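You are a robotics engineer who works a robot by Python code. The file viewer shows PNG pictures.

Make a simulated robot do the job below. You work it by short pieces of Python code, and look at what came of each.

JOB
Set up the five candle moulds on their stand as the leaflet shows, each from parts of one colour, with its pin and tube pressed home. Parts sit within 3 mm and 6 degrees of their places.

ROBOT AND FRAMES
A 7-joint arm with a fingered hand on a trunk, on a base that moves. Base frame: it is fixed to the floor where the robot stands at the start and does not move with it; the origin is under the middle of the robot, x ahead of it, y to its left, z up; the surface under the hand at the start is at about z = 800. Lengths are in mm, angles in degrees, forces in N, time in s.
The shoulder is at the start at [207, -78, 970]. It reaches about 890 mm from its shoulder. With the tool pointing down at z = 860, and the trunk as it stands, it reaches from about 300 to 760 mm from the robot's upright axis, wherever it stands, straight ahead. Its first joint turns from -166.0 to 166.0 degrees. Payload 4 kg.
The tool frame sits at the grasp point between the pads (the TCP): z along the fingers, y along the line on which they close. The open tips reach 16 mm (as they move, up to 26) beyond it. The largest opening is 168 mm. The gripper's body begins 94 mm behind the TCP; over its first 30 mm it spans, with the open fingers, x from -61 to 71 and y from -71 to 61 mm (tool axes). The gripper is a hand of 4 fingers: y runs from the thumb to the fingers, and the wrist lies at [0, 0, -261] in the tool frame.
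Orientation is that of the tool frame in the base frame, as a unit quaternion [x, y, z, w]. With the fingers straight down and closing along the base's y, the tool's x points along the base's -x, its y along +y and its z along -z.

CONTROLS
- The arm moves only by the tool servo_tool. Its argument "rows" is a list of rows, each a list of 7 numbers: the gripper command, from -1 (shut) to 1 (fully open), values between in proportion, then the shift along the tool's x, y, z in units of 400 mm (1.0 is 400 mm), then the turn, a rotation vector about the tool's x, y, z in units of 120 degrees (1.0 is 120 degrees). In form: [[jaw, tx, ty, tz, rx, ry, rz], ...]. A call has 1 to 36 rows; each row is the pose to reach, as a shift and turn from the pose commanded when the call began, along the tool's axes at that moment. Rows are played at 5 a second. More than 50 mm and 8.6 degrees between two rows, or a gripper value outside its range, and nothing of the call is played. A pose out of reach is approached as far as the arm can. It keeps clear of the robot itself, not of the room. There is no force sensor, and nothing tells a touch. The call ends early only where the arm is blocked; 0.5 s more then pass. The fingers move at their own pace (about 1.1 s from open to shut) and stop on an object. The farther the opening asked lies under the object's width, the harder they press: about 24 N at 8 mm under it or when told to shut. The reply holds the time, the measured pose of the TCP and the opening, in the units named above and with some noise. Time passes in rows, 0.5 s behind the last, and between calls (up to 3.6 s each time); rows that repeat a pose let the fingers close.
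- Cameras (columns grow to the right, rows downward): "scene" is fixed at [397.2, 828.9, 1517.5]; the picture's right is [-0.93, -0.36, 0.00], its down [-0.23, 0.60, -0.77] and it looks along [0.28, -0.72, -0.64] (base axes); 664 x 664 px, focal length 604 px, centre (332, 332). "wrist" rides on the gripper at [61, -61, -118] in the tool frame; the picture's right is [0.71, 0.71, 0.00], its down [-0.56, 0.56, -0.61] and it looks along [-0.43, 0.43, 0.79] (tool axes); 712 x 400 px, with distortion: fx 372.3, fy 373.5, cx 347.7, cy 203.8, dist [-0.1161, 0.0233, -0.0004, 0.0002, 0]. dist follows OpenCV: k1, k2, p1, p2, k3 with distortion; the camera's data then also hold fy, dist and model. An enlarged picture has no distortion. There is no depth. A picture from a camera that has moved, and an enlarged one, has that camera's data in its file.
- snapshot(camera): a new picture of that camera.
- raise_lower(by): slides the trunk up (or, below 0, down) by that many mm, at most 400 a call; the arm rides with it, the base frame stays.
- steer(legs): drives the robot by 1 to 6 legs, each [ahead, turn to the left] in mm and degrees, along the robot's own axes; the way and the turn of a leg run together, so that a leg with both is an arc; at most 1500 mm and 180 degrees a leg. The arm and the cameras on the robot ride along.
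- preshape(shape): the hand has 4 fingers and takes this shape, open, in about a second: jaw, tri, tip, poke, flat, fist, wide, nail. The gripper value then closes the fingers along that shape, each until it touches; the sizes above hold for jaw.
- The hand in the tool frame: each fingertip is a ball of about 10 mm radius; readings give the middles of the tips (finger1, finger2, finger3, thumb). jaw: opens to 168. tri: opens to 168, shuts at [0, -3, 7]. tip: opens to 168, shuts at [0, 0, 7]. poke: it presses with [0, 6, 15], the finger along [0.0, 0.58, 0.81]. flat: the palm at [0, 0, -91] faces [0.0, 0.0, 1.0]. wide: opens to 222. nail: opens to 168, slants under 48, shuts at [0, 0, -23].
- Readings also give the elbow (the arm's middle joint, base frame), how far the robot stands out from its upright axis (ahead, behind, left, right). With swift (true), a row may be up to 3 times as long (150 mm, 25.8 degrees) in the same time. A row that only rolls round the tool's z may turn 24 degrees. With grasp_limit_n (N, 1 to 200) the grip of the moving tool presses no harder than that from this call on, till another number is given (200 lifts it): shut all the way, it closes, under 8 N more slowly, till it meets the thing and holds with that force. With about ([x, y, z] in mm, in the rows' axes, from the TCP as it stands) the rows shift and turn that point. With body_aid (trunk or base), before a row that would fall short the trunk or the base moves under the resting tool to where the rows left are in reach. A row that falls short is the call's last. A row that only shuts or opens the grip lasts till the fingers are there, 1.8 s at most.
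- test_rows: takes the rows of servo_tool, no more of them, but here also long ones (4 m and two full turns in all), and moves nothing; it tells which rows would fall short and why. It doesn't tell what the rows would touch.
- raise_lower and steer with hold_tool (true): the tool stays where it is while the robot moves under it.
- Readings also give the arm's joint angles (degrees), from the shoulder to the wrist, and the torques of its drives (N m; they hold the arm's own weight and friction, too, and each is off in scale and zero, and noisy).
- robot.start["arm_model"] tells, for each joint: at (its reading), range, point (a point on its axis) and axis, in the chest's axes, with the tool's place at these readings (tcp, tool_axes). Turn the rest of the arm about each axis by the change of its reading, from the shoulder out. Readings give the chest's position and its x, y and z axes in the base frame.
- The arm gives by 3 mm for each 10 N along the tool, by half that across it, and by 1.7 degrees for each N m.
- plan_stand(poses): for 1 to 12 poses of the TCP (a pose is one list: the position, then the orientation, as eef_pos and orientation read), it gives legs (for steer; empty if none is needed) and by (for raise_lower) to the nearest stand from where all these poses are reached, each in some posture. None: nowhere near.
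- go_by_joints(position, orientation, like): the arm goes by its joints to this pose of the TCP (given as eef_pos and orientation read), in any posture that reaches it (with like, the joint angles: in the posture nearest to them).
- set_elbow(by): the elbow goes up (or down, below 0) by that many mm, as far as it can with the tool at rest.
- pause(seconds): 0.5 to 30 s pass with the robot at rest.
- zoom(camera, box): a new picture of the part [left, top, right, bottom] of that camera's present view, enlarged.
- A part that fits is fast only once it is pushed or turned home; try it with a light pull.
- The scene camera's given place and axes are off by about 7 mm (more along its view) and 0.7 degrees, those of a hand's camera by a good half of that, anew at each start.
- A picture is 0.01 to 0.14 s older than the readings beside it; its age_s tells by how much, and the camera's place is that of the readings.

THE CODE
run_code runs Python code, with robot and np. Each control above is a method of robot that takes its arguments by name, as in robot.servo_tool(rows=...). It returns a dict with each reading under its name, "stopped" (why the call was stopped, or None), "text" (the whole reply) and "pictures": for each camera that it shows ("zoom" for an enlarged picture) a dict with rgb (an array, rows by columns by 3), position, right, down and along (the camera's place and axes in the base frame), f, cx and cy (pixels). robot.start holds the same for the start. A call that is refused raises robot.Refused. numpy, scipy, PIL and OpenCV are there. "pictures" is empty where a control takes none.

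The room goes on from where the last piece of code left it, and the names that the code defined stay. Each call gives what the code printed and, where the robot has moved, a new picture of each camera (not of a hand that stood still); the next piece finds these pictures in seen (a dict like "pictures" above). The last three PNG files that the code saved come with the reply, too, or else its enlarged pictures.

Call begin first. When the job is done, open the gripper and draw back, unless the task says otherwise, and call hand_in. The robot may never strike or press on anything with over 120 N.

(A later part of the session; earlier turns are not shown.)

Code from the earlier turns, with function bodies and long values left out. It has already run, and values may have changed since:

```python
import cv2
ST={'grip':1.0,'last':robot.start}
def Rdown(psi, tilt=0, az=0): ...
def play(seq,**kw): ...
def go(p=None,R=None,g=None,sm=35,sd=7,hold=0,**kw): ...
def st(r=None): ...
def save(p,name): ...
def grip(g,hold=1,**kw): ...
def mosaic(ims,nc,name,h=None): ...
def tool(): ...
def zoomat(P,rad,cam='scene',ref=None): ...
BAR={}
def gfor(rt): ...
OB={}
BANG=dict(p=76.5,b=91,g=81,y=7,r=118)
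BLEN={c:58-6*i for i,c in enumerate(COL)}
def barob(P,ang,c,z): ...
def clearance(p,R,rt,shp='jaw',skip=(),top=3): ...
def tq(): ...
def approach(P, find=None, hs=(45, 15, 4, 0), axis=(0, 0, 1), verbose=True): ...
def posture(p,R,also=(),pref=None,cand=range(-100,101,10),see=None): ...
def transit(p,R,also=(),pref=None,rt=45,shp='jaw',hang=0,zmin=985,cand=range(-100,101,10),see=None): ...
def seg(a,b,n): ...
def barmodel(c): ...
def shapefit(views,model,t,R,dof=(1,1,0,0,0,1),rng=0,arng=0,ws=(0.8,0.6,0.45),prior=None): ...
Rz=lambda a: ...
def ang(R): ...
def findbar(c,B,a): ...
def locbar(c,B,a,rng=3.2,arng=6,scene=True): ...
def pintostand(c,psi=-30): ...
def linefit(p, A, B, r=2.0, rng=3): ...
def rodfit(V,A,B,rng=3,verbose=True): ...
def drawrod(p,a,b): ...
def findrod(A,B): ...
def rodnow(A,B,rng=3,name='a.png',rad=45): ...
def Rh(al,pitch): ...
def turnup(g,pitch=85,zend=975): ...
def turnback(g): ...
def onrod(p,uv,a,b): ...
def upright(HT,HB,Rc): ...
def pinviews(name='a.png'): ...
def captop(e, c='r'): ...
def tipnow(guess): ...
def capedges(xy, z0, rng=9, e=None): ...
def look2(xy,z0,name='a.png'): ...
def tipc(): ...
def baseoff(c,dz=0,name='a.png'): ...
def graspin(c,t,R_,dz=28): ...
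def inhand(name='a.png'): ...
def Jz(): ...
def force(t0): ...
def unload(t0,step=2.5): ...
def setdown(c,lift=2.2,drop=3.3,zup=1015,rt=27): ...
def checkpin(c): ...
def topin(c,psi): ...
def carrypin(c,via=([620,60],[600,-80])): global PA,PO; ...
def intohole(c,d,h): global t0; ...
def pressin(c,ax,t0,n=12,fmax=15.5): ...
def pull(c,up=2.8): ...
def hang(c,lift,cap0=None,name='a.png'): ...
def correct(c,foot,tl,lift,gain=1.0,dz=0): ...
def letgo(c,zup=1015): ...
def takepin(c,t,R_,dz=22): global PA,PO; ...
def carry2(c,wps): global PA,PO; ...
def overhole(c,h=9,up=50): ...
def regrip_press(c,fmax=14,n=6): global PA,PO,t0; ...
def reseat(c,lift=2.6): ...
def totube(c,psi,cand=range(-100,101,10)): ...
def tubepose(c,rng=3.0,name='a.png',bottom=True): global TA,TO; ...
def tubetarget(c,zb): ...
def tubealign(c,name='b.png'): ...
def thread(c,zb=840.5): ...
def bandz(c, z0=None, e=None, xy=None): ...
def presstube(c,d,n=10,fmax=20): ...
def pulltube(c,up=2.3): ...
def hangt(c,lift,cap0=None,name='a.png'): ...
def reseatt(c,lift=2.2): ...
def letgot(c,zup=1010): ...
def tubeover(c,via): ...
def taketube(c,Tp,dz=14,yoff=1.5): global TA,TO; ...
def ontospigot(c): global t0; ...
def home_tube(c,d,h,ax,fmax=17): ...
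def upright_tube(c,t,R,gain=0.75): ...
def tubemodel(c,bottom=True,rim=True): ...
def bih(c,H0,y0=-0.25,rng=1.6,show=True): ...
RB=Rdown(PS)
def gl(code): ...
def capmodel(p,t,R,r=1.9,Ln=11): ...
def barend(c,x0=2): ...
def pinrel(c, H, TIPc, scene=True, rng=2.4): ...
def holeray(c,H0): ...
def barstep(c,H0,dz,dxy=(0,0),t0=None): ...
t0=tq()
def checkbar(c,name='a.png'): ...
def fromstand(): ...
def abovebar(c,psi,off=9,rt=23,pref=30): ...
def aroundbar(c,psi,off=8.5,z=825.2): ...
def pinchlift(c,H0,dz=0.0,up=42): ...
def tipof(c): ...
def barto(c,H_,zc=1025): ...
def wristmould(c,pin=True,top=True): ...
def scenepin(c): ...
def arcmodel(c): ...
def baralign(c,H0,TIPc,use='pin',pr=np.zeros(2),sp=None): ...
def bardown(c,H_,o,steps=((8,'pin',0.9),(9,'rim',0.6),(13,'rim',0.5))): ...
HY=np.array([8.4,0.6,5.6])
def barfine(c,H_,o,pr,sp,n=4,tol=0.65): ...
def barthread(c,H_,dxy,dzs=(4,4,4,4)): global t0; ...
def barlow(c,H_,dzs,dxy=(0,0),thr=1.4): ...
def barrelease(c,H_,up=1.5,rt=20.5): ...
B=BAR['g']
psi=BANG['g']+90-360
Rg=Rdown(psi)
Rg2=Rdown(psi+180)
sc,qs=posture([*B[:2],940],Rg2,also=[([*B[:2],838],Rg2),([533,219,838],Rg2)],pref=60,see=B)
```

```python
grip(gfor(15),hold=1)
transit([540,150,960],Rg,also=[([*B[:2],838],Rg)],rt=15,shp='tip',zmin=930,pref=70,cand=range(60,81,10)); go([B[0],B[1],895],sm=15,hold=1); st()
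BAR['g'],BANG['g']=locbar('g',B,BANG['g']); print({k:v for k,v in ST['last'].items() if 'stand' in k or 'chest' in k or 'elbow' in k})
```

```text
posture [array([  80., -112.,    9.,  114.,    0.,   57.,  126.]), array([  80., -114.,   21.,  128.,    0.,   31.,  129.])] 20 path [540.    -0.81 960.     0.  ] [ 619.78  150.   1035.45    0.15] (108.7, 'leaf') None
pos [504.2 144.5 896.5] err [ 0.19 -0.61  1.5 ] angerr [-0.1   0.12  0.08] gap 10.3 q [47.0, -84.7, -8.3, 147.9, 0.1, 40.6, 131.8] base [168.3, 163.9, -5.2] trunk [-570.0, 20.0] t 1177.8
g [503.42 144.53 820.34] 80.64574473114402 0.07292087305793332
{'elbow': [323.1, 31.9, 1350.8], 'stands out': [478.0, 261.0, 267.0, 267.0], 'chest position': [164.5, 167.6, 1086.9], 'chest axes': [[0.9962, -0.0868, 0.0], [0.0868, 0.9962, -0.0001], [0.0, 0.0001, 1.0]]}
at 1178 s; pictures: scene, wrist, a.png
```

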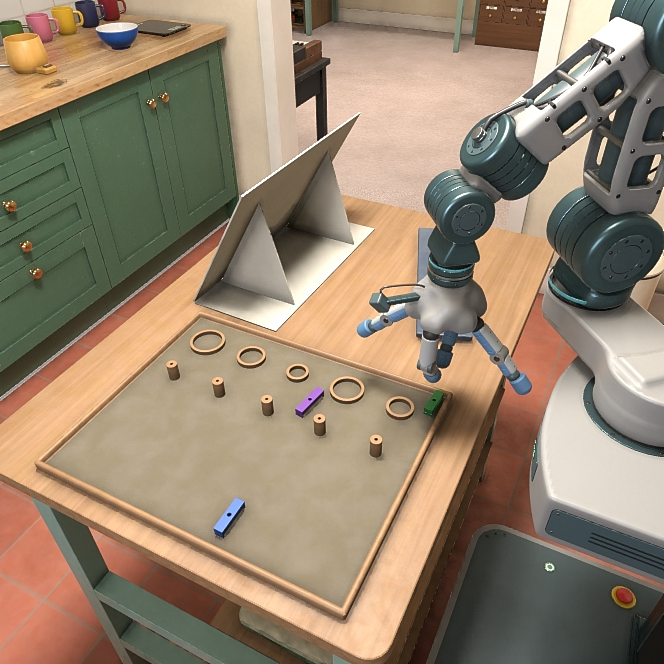

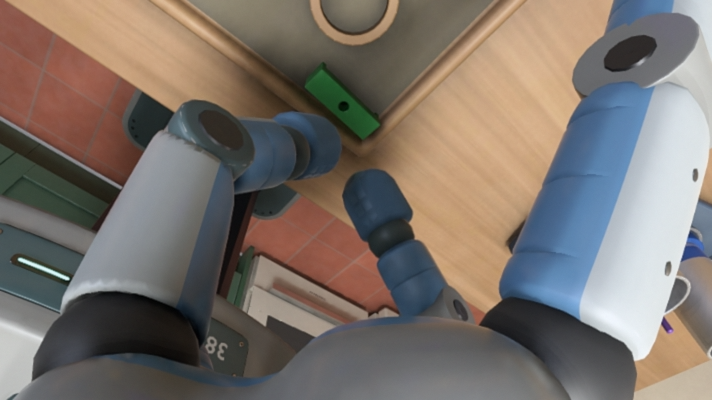

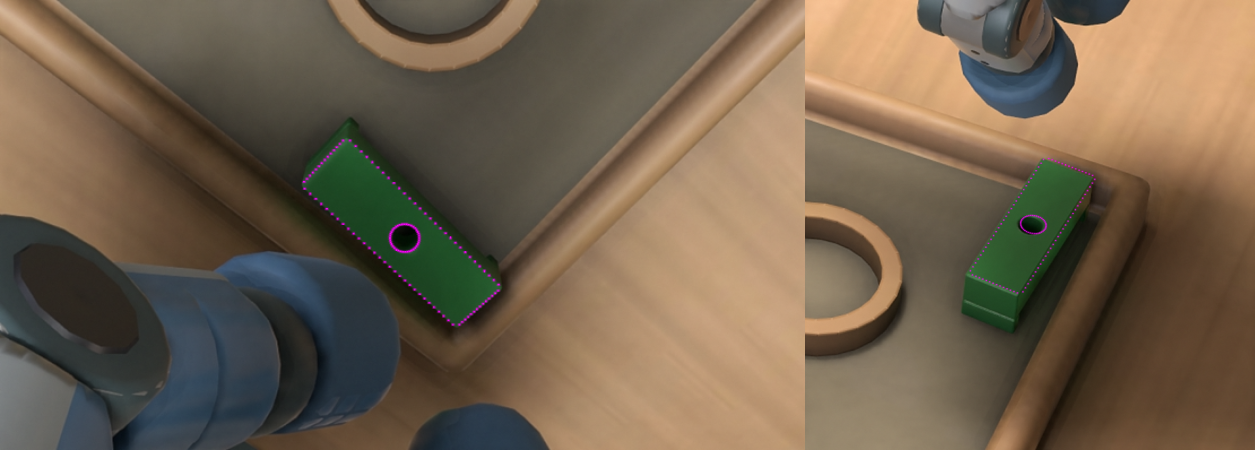

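```python
B=BAR['g'].copy(); P=np.r_[B[:2],843]
b=approach(P,findbar('g',B,BANG['g']),hs=(35,20,8,0)); st()
t0=tq()
for k in range(7):
    go(ST['cmd'][0]-[0,0,1.5 if k<2 else 1.0],hold=1); F=force(t0); print(round(ST['cmd'][0][2],1),tool()[0],round(F,1),np.array(ST['last']['fingertips'])[[1,3]].ravel())
    if F>2.3: break
mosaic([zoomat(B,45,'wrist'),zoomat(B,60)],2,'a.png',h=450)
```

```text
angle 80.7 0.08
 h 35 err [-0.24  0.24  1.46] seen [-0.5  -0.04  0.  ] tq [-6.2  -3.32  0.    0.  ]
   angle 80.5 0.07
 h 20 err [0.03 0.24 0.56] seen [-0.54 -0.22  0.  ] tq [-5.93 -3.11  0.05 -0.08]
   angle 80.6 0.08
 h 8 err [-0.05 -0.34 -1.7 ] seen [0.77 0.05 0.  ] tq [-6.97 -2.88  0.06 -0.09]
   angle 80.4 0.1
 h 0 err [ 0.61 -1.11  0.05] seen [0.41 0.38 0.  ] tq [-7.19 -2.72  0.12 -0.07]
pos [504.  144.6 843.5] err [0.33 0.28 1.45] angerr [-0.1   0.12  0.08] gap 10.3 q [50.8, -88.3, 4.7, 147.8, 0.0, 27.7, 131.8] base [168.2, 163.9, -5.2] trunk [-567.0, 23.0] t 1181.4
840.5 [504.84 143.93 840.71] 0.9 [ -0.3  13.6   7.7   0.7 -14.6   5.8]
839.0 [504.87 144.14 839.13] 0.9 [ -0.3  13.6   7.7   0.7 -14.6   5.8]
838.0 [504.23 144.15 837.93] 0.8 [ -0.3  13.6   7.7   0.7 -14.6   5.8]
837.0 [504.58 144.21 837.49] 0.4 [ -0.2  13.9   6.3   0.7 -14.6   5.8]
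836.0 [504.08 144.47 837.58] 2.1 [ -0.2  13.9   6.3   0.7 -14.6   5.8]
835.0 [504.41 144.5  837.8 ] 5.3 [  0.9  13.9   6.7  -0.2 -13.1   8. ]
at 1185 s; pictures: scene, wrist, a.png
```

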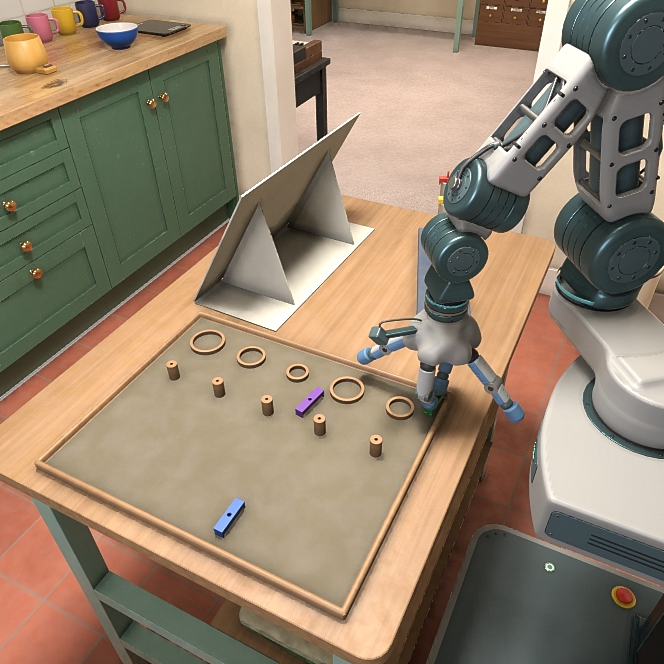

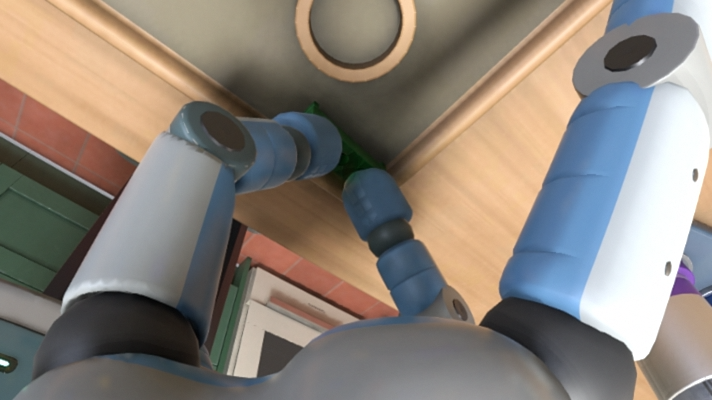

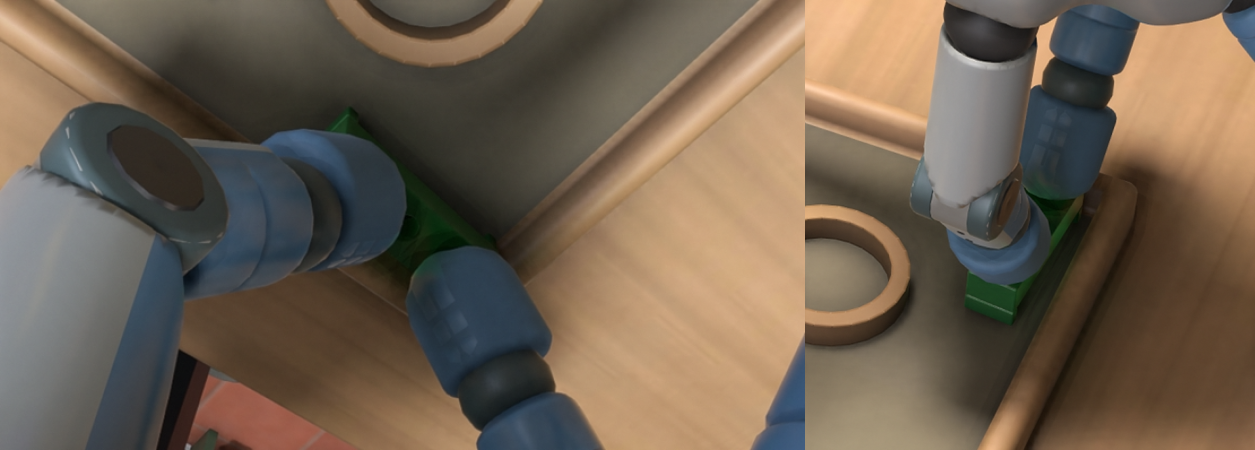

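```python
def dvec(az,d): return np.array([np.cos(np.radians(az)),np.sin(np.radians(az)),0])*d
go(ST['cmd'][0]+dvec(73,14)+[0,0,0.3],sm=2.5,hold=1); print(tool()[0],force(t0)); st()
B2=np.r_[tool()[0][:2],820]; mosaic([zoomat(B2,45,'wrist'),zoomat(B2,60)],2,'a.png',h=450)
```

```text
[508.61 158.24 837.73] 2.356329736367127
pos [509.1 159.  838. ] err [1.33 1.29 2.65] angerr [-0.1   0.12  0.19] gap 11.7 q [49.2, -89.1, 7.0, 146.5, 0.0, 26.6, 134.1] base [168.2, 163.9, -5.2] trunk [-567.0, 23.0] t 1186.7
at 1187 s; pictures: scene, wrist, a.png
```

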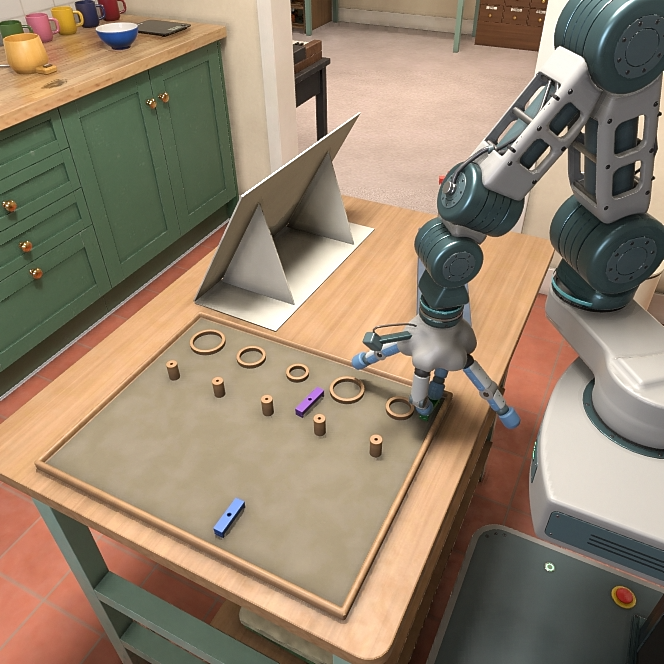

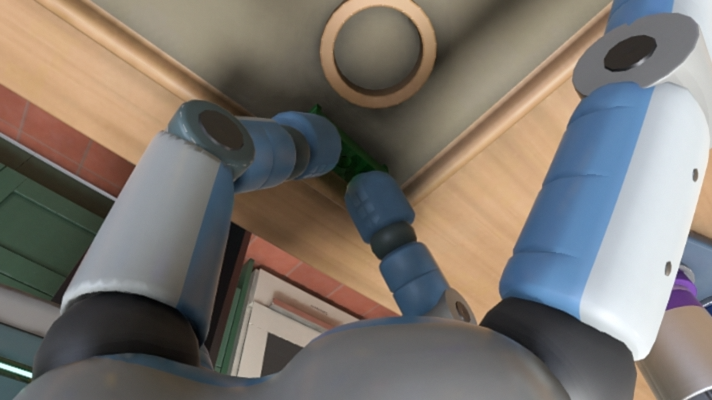

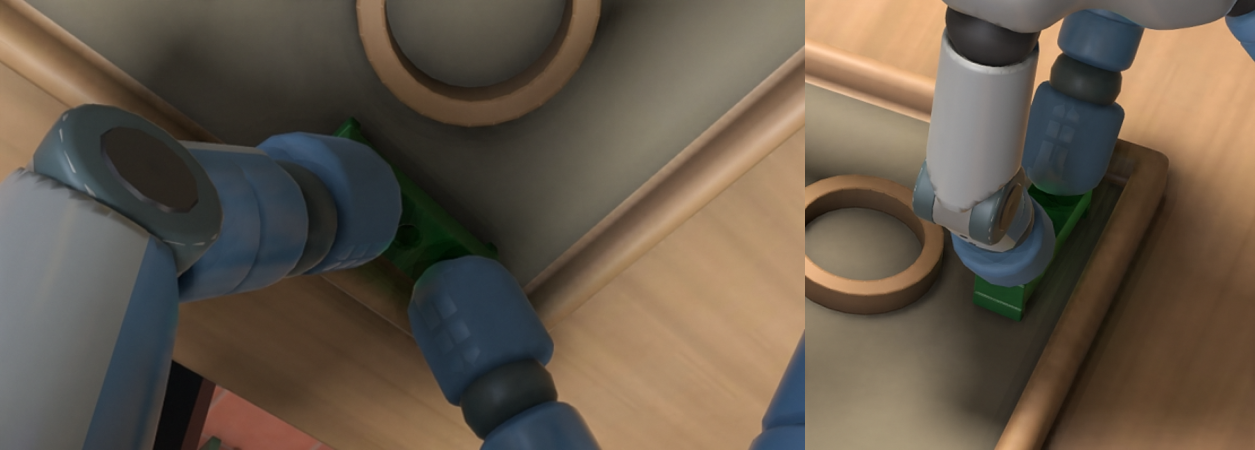

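```python
pics=[]
for az,d in ((73,22),(72,22),(60,20)):
    go(ST['cmd'][0]+dvec(az,d),sm=3,hold=1); print(tool()[0],round(force(t0),1),np.array(ST['last']['fingertips'])[[1,3]].ravel())
    B2=np.r_[tool()[0][:2],820]; pics+=[zoomat(B2,45,'wrist'),zoomat(B2,60)]
    if tool()[0][2]<836.2 or tool()[0][2]>839.3: print('stop'); break
mosaic(pics,2,'a.png',h=350); st()
```

```text
[513.82 178.46 837.86] 1.6 [ -0.1  14.3   7.   -0.4 -15.    7.8]
[521.21 199.86 837.31] 1.9 [ -0.1  14.    7.2   0.4 -13.9   6.8]
[530.54 216.49 837.17] 0.1 [  0.5  13.4   4.9   0.4 -13.9   6.8]
pos [529.7 216.4 837.5] err [-1.3  -0.59  2.15] angerr [-0.33  0.14  0.3 ] gap 10.0 q [40.7, -88.2, 11.9, 139.4, 0.1, 29.1, 141.5] base [168.3, 163.9, -5.2] trunk [-567.0, 23.0] t 1193.0
at 1193 s; pictures: scene, wrist, a.png
```

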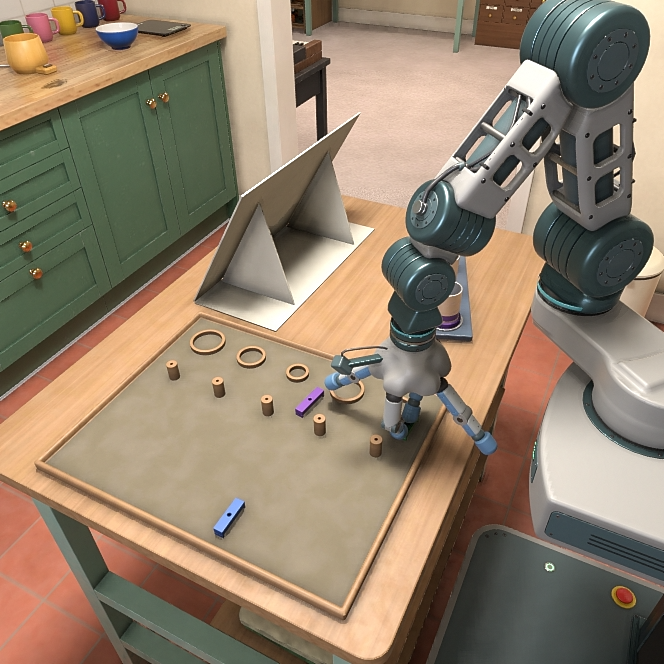

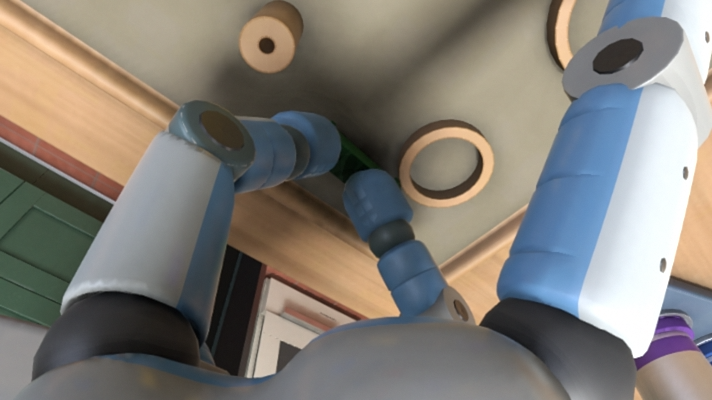

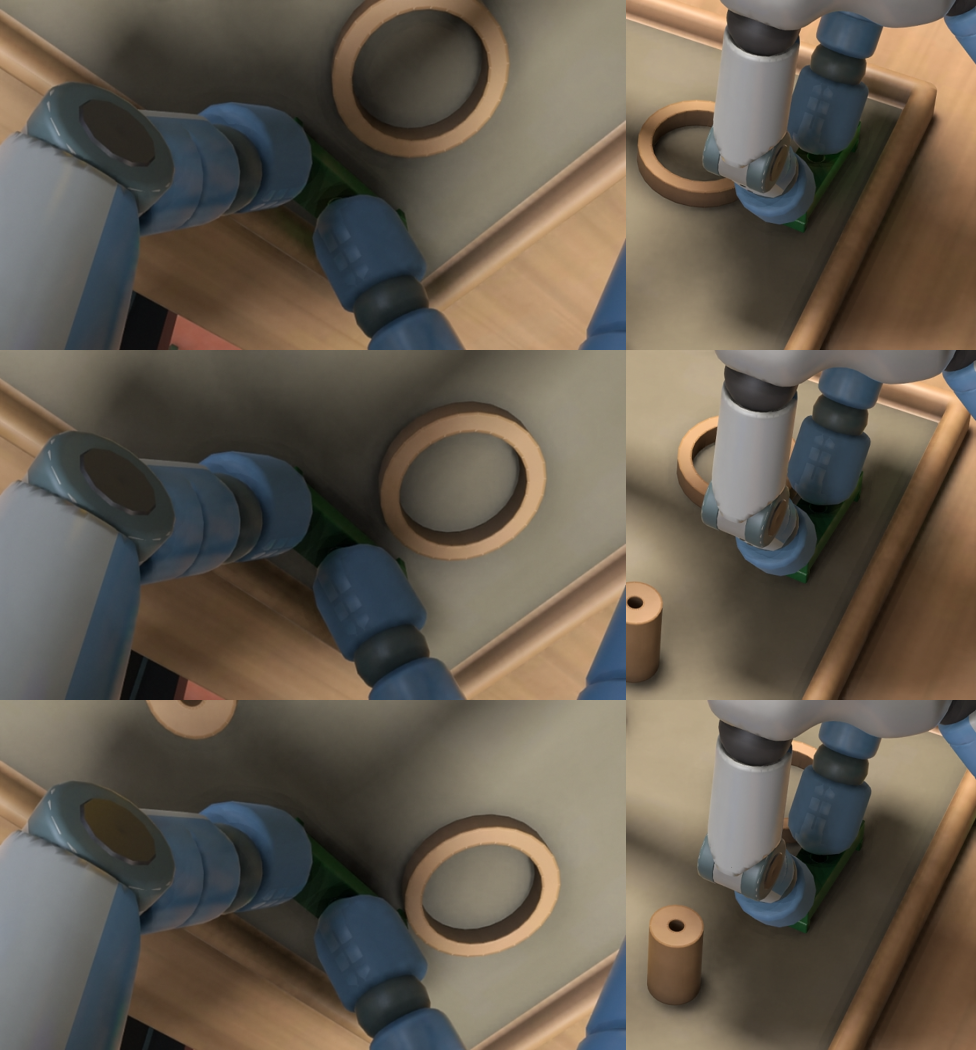

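```python
go(ST['cmd'][0]+[0,0,8],sm=4); go(ST['cmd'][0]*[1,1,0]+[0,0,890],sm=15,hold=1)
z=zoomat([529,212,820],45,'wrist'); s=zoomat([529,212,820],55)
t_,R_,e=shapefit([z,s],barmodel('g'),[529,212,820],Rz(80.6),rng=6,arng=6); BAR['g'],BANG['g']=locbar('g',t_,ang(R_)); OB['bar_g']=barob(BAR['g'],BANG['g'],'g',820)
for psi in (BANG['g'],BANG['g']-180):
    R_=Rdown(psi); P_=BAR['g']-R_.apply([8,0,0]); print(psi,P_,clearance([*P_[:2],824.5],R_,22,'tip',skip=('bar_g',)),clearance([*P_[:2],824.5],R_,15,'tip2',skip=('bar_g',)))
    sc,qs=posture([*P_[:2],900],R_,also=[([*P_[:2],825],R_)],pref=50); print(round(sc),[q.round() for q in qs])
```

```text
g [528.   204.15 820.  ] 80.91980563690542 0.0813197008858878
80.91980563690542 [529.26 212.05 820.  ] [(-3.6, 'rim'), (3.5, 'wring_y'), (35.1, 'hold_r')] [(-9.5, 'rim'), (5.2, 'wring_y'), (15.3, 'hold_r')]
13 [array([  70., -114.,   14.,  118.,   -0.,   48., -132.]), array([  70., -114.,   26.,  120.,   -0.,   34., -132.])]
-99.08019436309458 [526.74 196.25 820.  ] [(-8.5, 'wring_y'), (-4.7, 'rim'), (23.8, 'hold_r')] [(-7.7, 'wring_y'), (-5.6, 'rim'), (5.0, 'hold_r')]
12 [array([  80., -120.,   17.,  114.,   -0.,   49.,   44.]), array([  80., -120.,   28.,  117.,   -0.,   36.,   44.])]
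at 1195 s; pictures: scene, wrist, a.png
```

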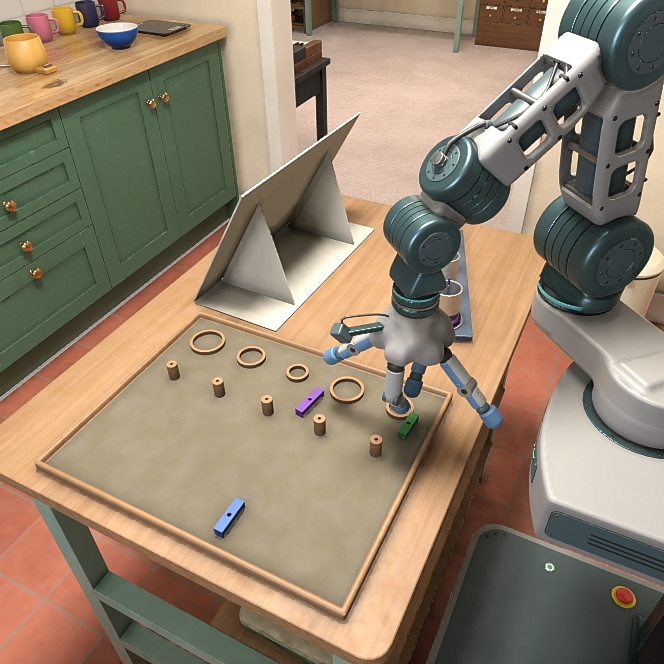

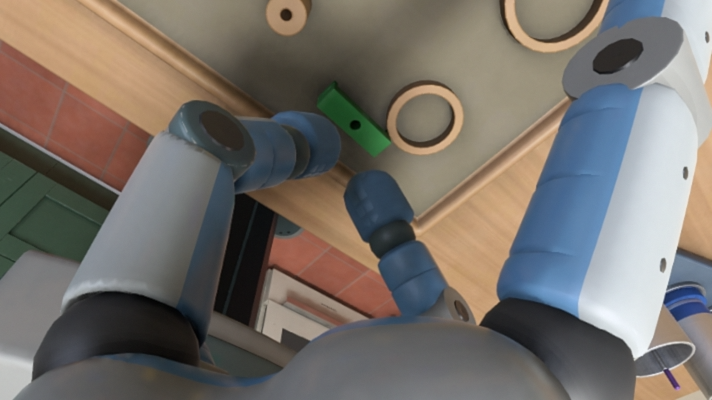

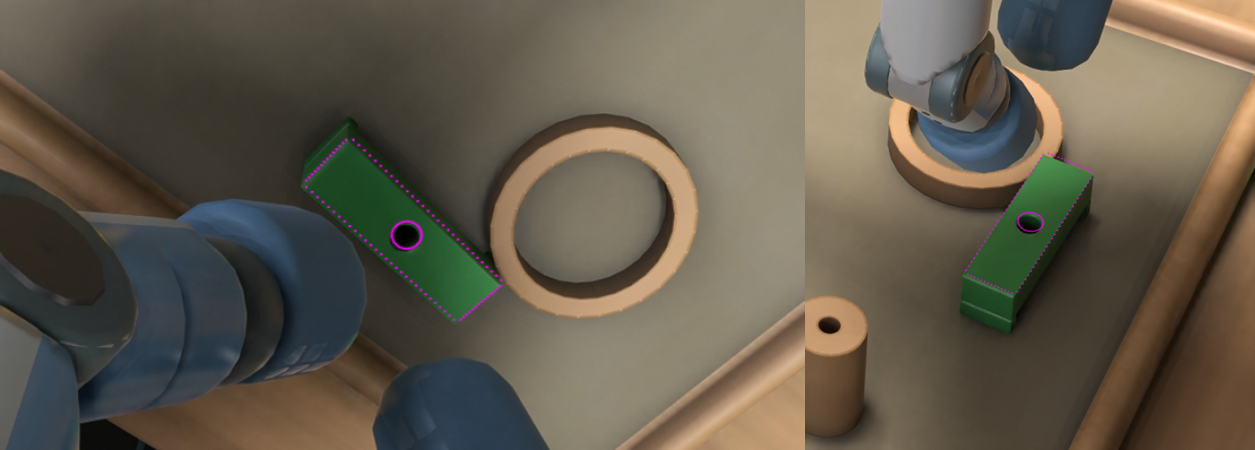

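```python
B=BAR['g'].copy(); P=np.r_[B[:2],843]
b=approach(P,findbar('g',B,BANG['g']),hs=(25,10,0)); t0=tq()
for k in range(8):
    go(ST['cmd'][0]-[0,0,2.0 if k<2 else 1.0],hold=1); F=force(t0); print(round(ST['cmd'][0][2],1),tool()[0],round(F,1))
    if F>4.5 or (k>2 and tool()[0][2]-ST['cmd'][0][2]-b[2]>3.2): break
pics=[]
for az,d in ((76,12),(55,18)):
    go(ST['cmd'][0]+dvec(az,d),sm=3,hold=1); print(tool()[0],round(force(t0),1))
    B2=np.r_[tool()[0][:2],820]; pics+=[zoomat(B2,45,'wrist'),zoomat(B2,60)]
go(ST['cmd'][0]+[0,0,8],sm=4); go(ST['cmd'][0]*[1,1,0]+[0,0,890],sm=15,hold=1); mosaic(pics,2,'b.png',h=350)
B2=B2-[1,3,0]; t_,R_,e=shapefit([zoomat(B2,45,'wrist'),zoomat(B2,55)],barmodel('g'),B2,Rz(80.6),rng=6,arng=6); BAR['g'],BANG['g']=locbar('g',t_,ang(R_)); OB['bar_g']=barob(BAR['g'],BANG['g'],'g',820)
R_=Rdown(BANG['g']-180); P_=BAR['g']-R_.apply([8,0,0]); print(P_,clearance([*P_[:2],824.5],R_,22,'tip',skip=('bar_g',)),clearance([*P_[:2],824.5],R_,15,'tip2',skip=('bar_g',)))
```

```text
angle 80.9 0.07
 h 25 err [ 0.47 -1.08  0.41] seen [-0.32  0.77  0.  ] tq [-7.7  -3.15  0.13 -0.04]
   angle 80.9 0.07
 h 10 err [-0.18 -0.06 -0.28] seen [-0.15  0.98  0.  ] tq [-7.79 -3.    0.08 -0.09]
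   angle 80.4 0.15
 h 0 err [-0.02 -0.2  -0.16] seen [-0.47  0.37  0.  ] tq [-8.54 -2.89  0.07 -0.06]
840.8 [527.56 204.91 841.26] 1.4
838.8 [527.49 204.53 839.02] 1.1
837.8 [529.04 205.81 837.92] -0.2
836.8 [528.89 205.82 837.47] 3.1
835.8 [528.86 205.78 837.43] 4.3
834.8 [528.69 205.52 837.6 ] 7.2
[532.19 216.97 837.02] 5.7
[540.6  230.55 838.  ] 4.7
g [538.42 223.89 820.  ] 80.69427222137217 0.1074055430216377
[537.13 215.99 820.  ] [(0.1, 'rim'), (7.9, 'wring_y'), (31.8, 'hold_r')] [(-7.3, 'rim'), (8.4, 'wring_y'), (15.6, 'hold_r')]
at 1206 s; pictures: scene, wrist, b.png, a.png
```

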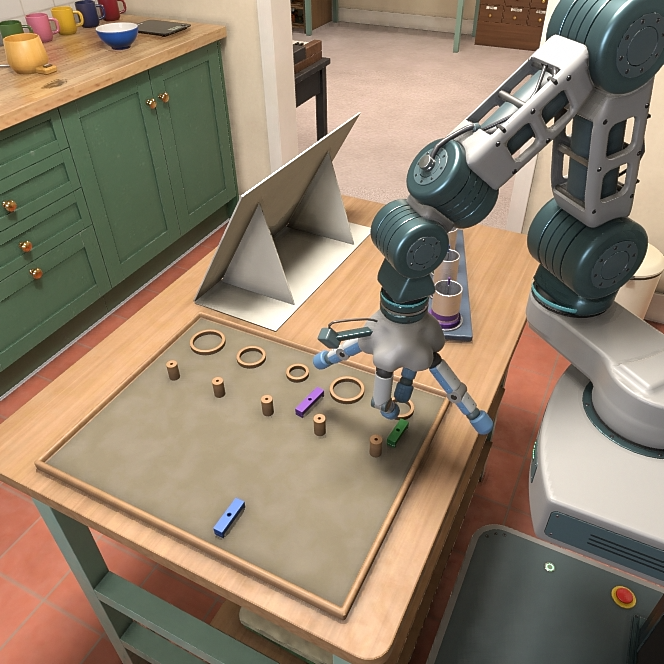

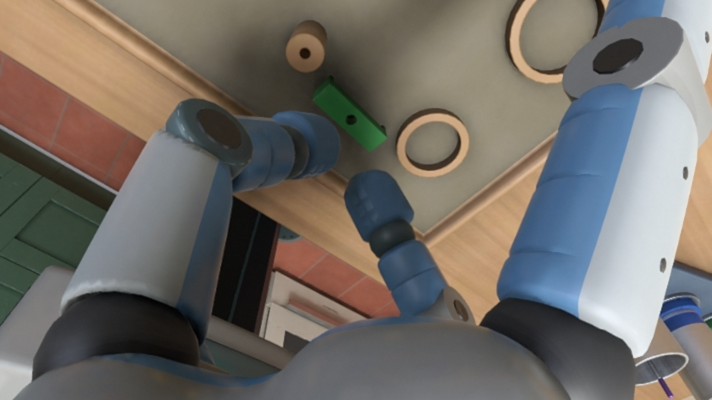

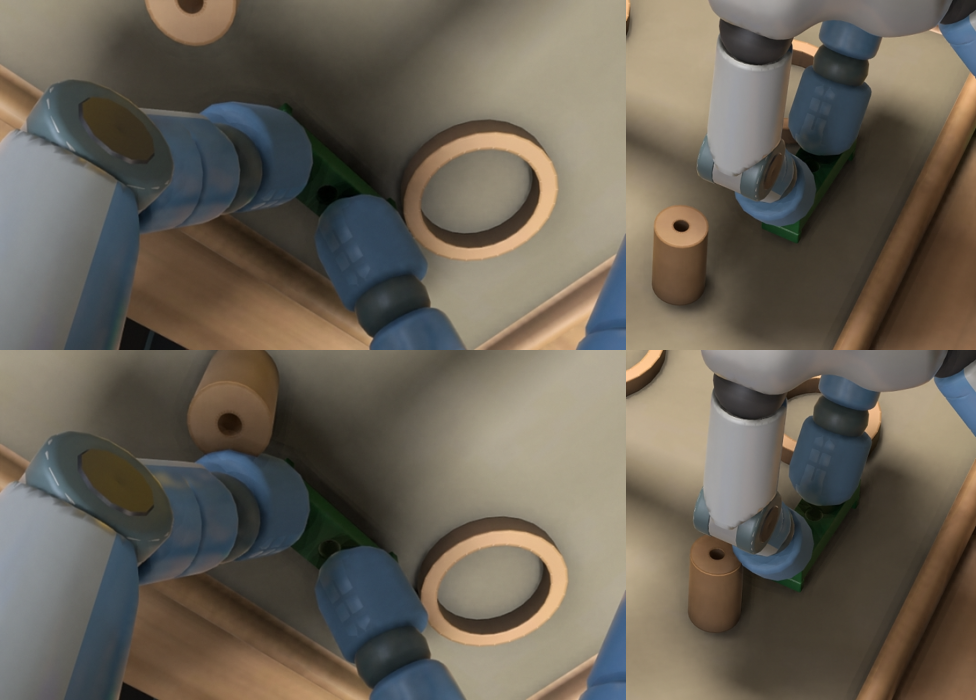

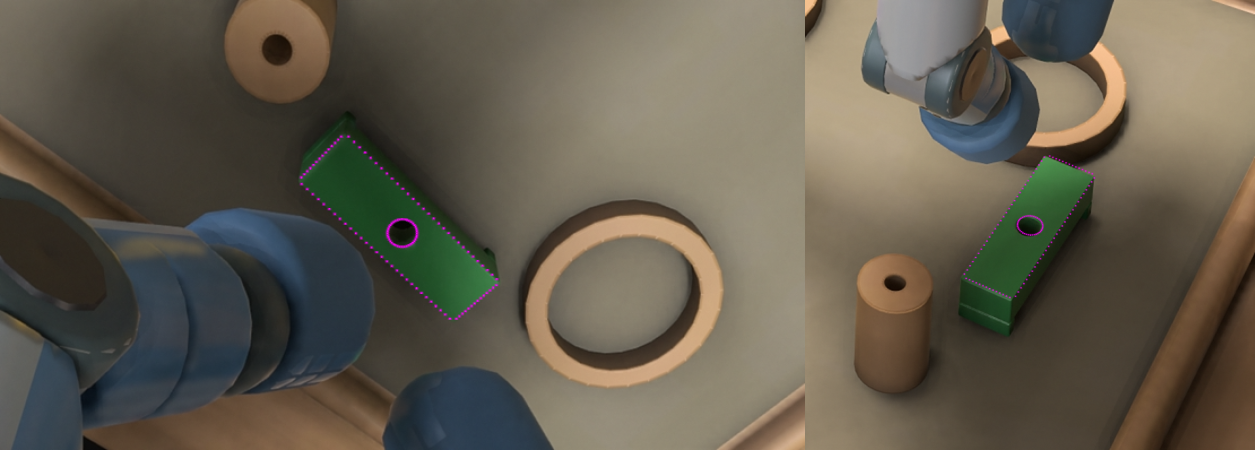

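```python
go(ST['cmd'][0]*[1,1,0]+[0,0,905],sm=15); grip(gfor(21.5),hold=1)
psi=BANG['g']-180; go(ST['cmd'][0],Rdown(psi),sd=12,hold=1); st()
aroundbar('g',psi,8.5,z=824.7)
```

```text
pos [541.2 232.  903.9] err [ 0.33  0.34 -1.1 ] angerr [ 0.15 -0.17  0.22] gap 21.5 q [37.0, -85.2, 0.2, 135.3, 0.1, 44.3, 52.2] base [168.2, 163.9, -5.2] trunk [-567.0, 23.0] t 1209.7
   angle 80.5 0.08
 h 32 err [ 0.14 -0.01 -0.14] seen [-0.13  0.51  0.  ] tq [-7.91 -3.29  0.07 -0.03]
   angle 80.9 0.1
 h 16 err [0.53 0.86 0.29] seen [ 0.04 -0.1   0.  ] tq [-8.53 -2.69  0.08 -0.03]
   angle 80.7 0.07
 h 7 err [ 0.22  0.09 -0.48] seen [ 0.23 -0.45  0.  ] tq [-8.51 -2.93  0.01  0.05]
   angle 80.6 0.06
 h 2.5 err [ 0.38 -0.07  0.57] seen [-0.39 -0.41  0.  ] tq [-8.14 -2.64  0.03 -0.04]
   angle 80.6 0.06
 h 0 err [0.55 0.02 0.08] seen [-0.65  0.13  0.  ] tq [-8.35 -2.59  0.   -0.02]
pos [537.  215.2 824.1] err [ 0.71  0.24 -0.53] angerr [-0.09 -0.07 -0.03] gap 21.5 q [37.3, -83.5, 13.5, 141.2, 0.1, 25.3, 50.4] base [168.2, 163.9, -5.2] trunk [-567.0, 23.0] t 1214.5
F -0.3 bar in tool [8.36 0.11 4.77]
at 1214 s; pictures: scene, wrist, a.png
```

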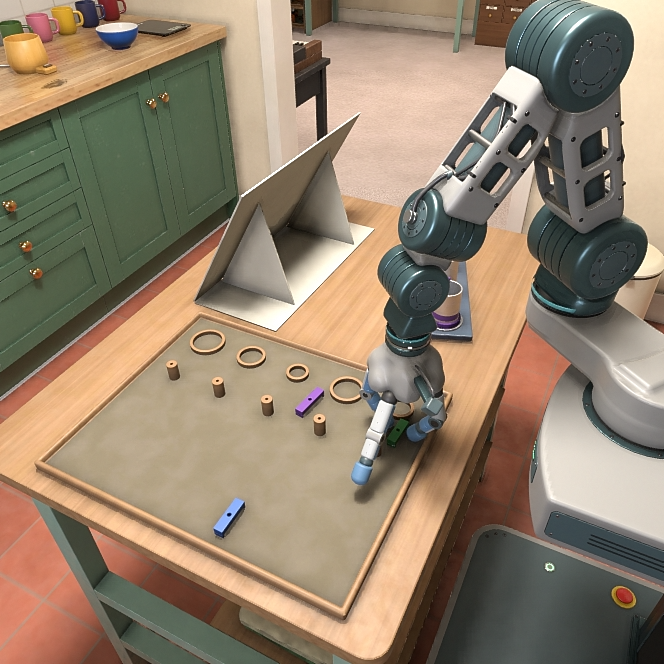

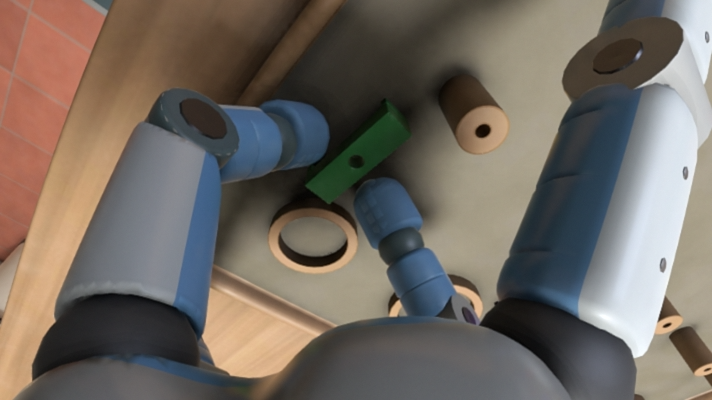

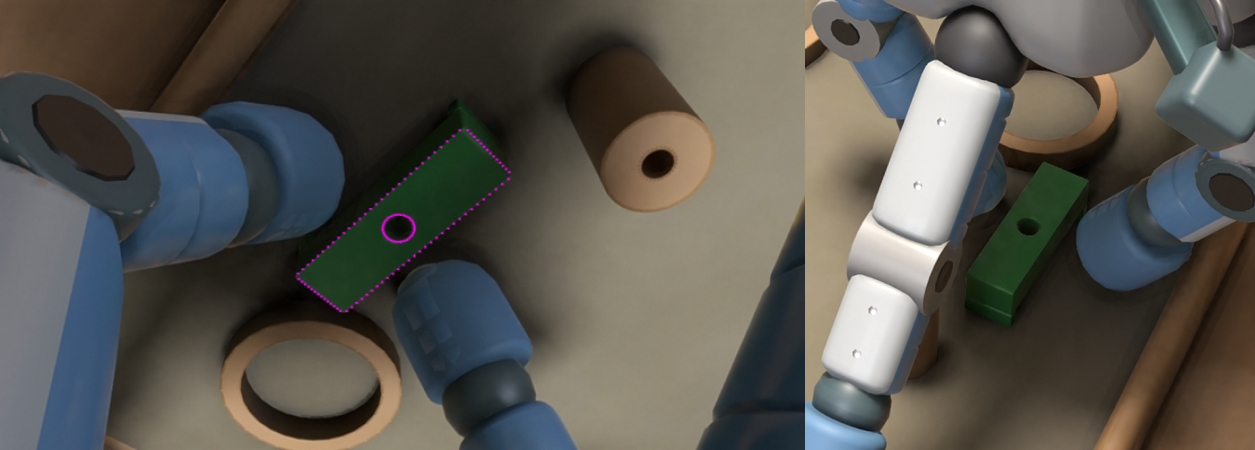

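```python
def pinchlift(c,H0,dz=0.0,up=42):
    p0,R_=ST['cmd']; p0=p0-[0,0,dz]
    if dz: go(p0,hold=1)
    seq=[(p0,R_,-1)]*1+[(p0+[0,0,h],R_,-1) for h in (1,6,14,25,up,up)]
    play(seq,grasp_limit_n=8); st(); print(ST['last']['fingertips']); OB['bar_'+c]=[]
    H_=bih(c,H0,y0=0.4,rng=2.0); save(ST['pic'],'a.png'); return H_
HG=pinchlift('g',np.array([8.3,0.3,4.5]))
```

```text
pos [536.1 215.2 867.2] err [-0.19  0.24  0.57] angerr [-0.01 -0.16 -0.03] gap 9.5 q [37.5, -83.8, 4.4, 140.4, 0.1, 35.1, 50.6] base [168.3, 163.9, -5.2] trunk [-567.0, 23.0] t 1216.9
[[107.6, -0.2, 1.1], [-0.4, 14.4, 7.1], [-101.0, -0.2, 3.6], [0.1, -14.0, 6.6]]
  in hand [8.31 0.4  5.06] free [8.41 0.29 4.82] pitch 1.2 roll 1.8 yaw 0.1 e 0.01 t 1216.9
at 1217 s; pictures: scene, wrist, a.png
```

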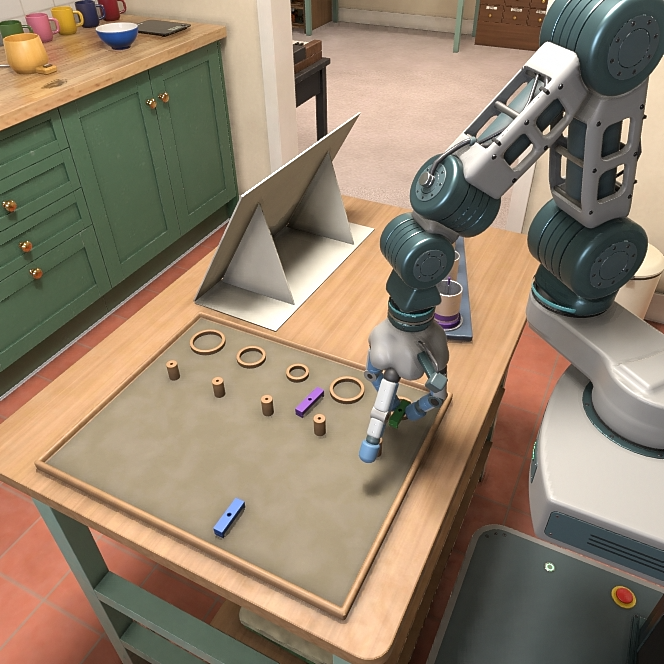

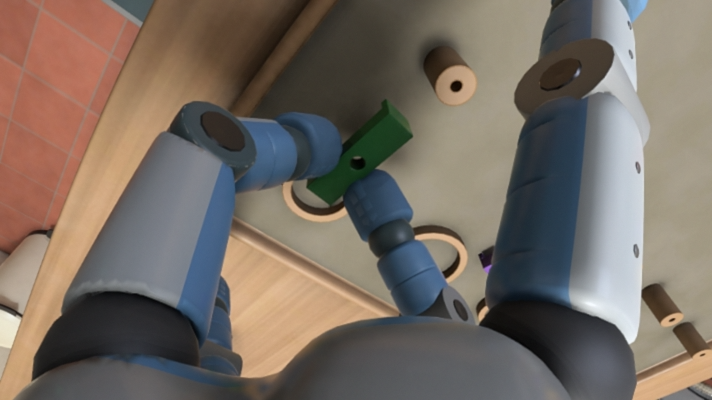

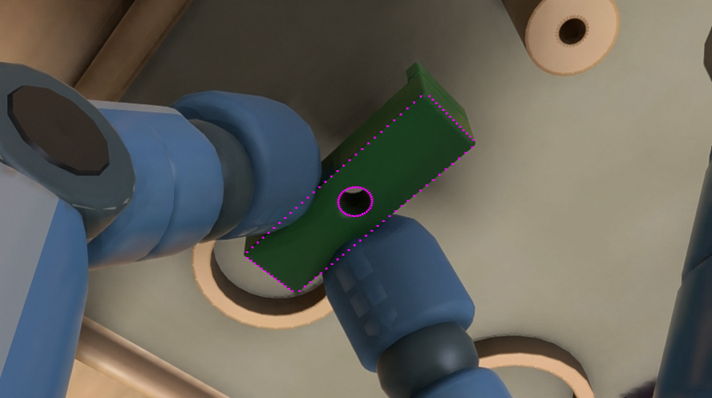

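```python
HG=np.array([8.35,0.35,5.0]); go([570,215,900],sm=20); o=barto('g',HG)
```

```text
posture [array([ 40., -44.,  -9., 117.,   0.,  73.,  69.])] 4 path [570.24  40.   960.09   0.  ] [ 621.04  215.2  1035.      0.12] (111.7, 'hold_r') None
posture [array([ 50., -11.,   7., 101.,   0.,  72.,  31.]), array([ 50., -11.,  14., 112.,   0.,  55.,  31.])] 1 path [ 570.72 -219.88 1025.      0.  ] [ 626.64   38.99 1035.89    0.13] (66.7, 'spin_g') 128
pos [ 571.5 -220.2  989.3] err [ 0.78 -0.32  0.  ] angerr [0.11 0.01 0.42] gap 9.6 q [50.9, -11.8, 9.1, 105.3, -0.2, 65.7, 31.0] base [168.2, 163.9, -5.2] trunk [-567.0, 23.0] t 1223.2
clear [(11.3, 'spin_y'), (14.8, 'stube_y'), (17.7, 'sbar_y')] [(9.8, 'spin_y'), (11.7, 'stube_y'), (15.5, 'sbar_y')]
  in hand [8.62 0.33 5.  ] pitch 1.0 roll 0.1 yaw -0.0 az 15.2 e 0.06
  pin [ 578.58 -219.85  937.4 ] 0.05 pin-rim [ 0.16 -0.2 ] 0.1
  scene pin [ 579.3  -219.53  937.4 ] 0.07 0.07 | hole-pin both [1.98 2.28] wrist only [1.63 1.98] scene sideways 2.61 res 0.61 H [9.03 0.13 4.79] gap 37.0
at 1223 s; pictures: scene, wrist, a.png
```

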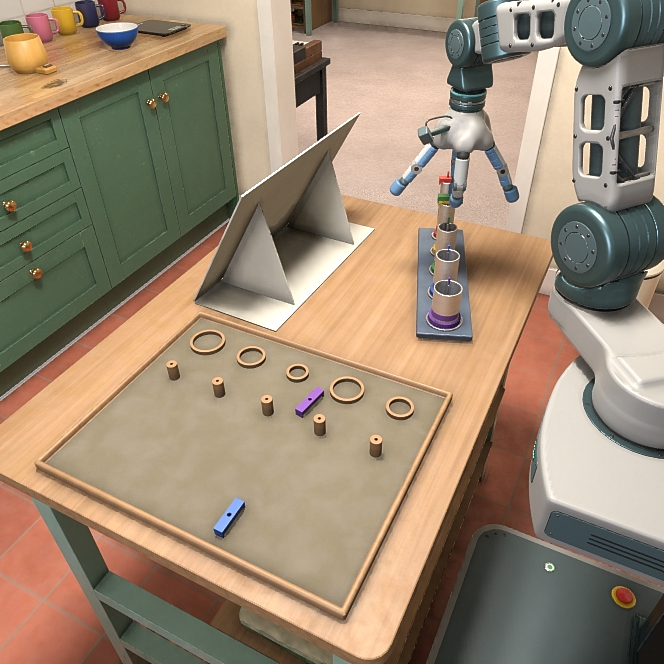

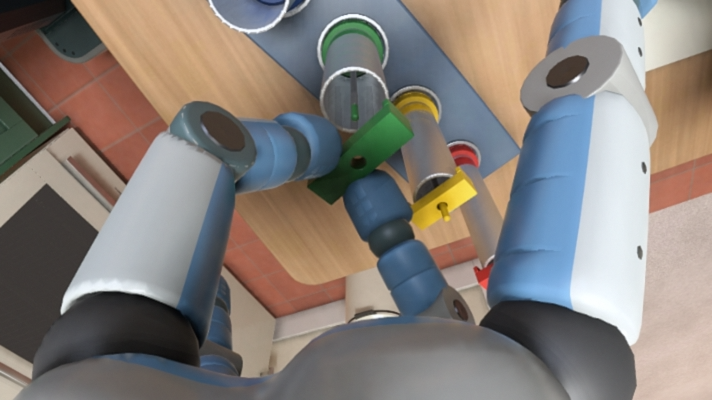

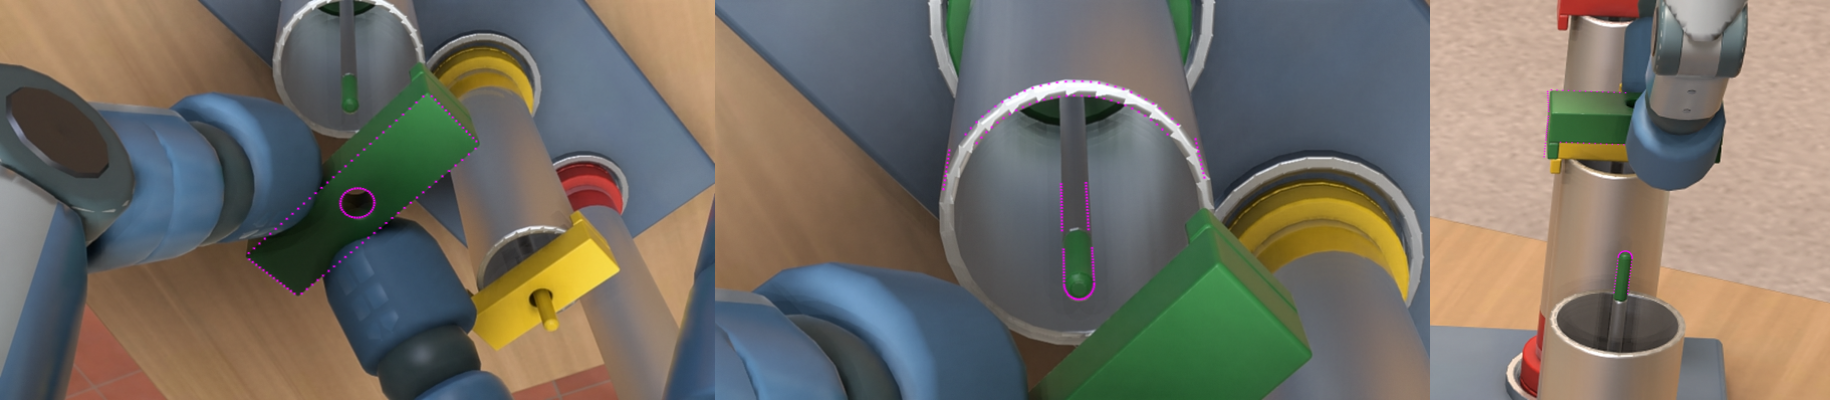

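```python
def barend(c,x0=2):
    L=BLEN[c]/2-0.05;w=6.9
    return np.r_[seg([L,w,-1],[L,w,-13],14),seg([L,-w+1,-13.4],[L,w-1,-13.4],6),seg([L,-w+1,0],[L,w-1,0],8),seg([L,-w,-1],[L,-w,-8],8),seg([L-2.5,-w,-9.3],[L-2.5,-w,-13],8),seg([x0,w,0],[L-1,w,0],14),seg([x0,-w,0],[L-1,-w,0],10),seg([x0,-w,-8.5],[L-4,-w,-8.5],12)]
HG=np.array([8.6,0.33,5.0]); o=baralign('g',HG,tipof('g')); save(cv2.resize(ST['pics'][2][60:360,130:430],None,fx=3,fy=3,interpolation=cv2.INTER_CUBIC),'c.png')
o=bardown('g',HG,o); o=barfine('g',HG,o,o['pr'],o['sp'])
```

```text
in hand [8.78 0.34 5.  ] pitch 1.8 roll 0.2 yaw 0.3 az 14.8 e 0.06
  pin [ 578.58 -219.86  937.4 ] 0.05 pin-rim [ 0.15 -0.2 ] 0.1
  scene pin [ 579.15 -219.41  937.4 ] 0.07 0.08 | hole-pin both [1.65 1.89] wrist only [1.79 2.02] scene sideways 1.85 res 0.23 H [8.61 0.43 5.11] gap 36.7
  in hand [8.6  0.34 5.  ] pitch 0.9 roll -0.1 yaw -0.1 az 15.1 e 0.06
  pin [ 578.51 -219.74  937.4 ] 0.06 pin-rim [ 0.13 -0.16] 0.1
  scene pin [ 579.15 -219.41  937.4 ] 0 0.07 | hole-pin both [ 0.44 -0.26] wrist only [0.61 0.16] scene sideways 0.44 res 0.12 H [8.32 0.7  5.84] gap 27.8
  in hand [8.79 0.34 5.  ] pitch 1.8 roll 0.0 yaw 0.4 az 14.7 e 0.06
  pin from rim [ 578.07 -219.79  937.4 ] 0.12
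  scene pin [ 579.15 -219.41  937.4 ] 0 0.07 | hole-pin both [-0.34  0.49] wrist only [-0.31  0.68] scene sideways -0.15 res 0.21 H [8.72 0.51 5.46] gap 19.2
  in hand [8.66 0.34 5.  ] pitch 1.1 roll 0.3 yaw 0.1 az 15.0 e 0.06
  pin from rim [ 578.69 -219.86  937.4 ] 0.12
  scene pin [ 579.15 -219.41  937.4 ] 0 0.08 | hole-pin both [-0.36 -0.32] wrist only [-0.34 -0.18] scene sideways -0.34 res 0.15 H [8.6  0.47 5.33] gap 6.8
pos [ 569.  -221.7  959.6] err [-0.14 -0.02  0.3 ] angerr [0.   0.   0.31] gap 9.6 q [51.1, -11.6, 11.3, 108.7, -0.2, 60.0, 30.6] base [168.2, 163.9, -5.2] trunk [-567.0, 23.0] t 1225.7
[ 569.14 -221.68  959.3 ]
at 1226 s; pictures: scene, wrist, c.png, b.png, a.png
```

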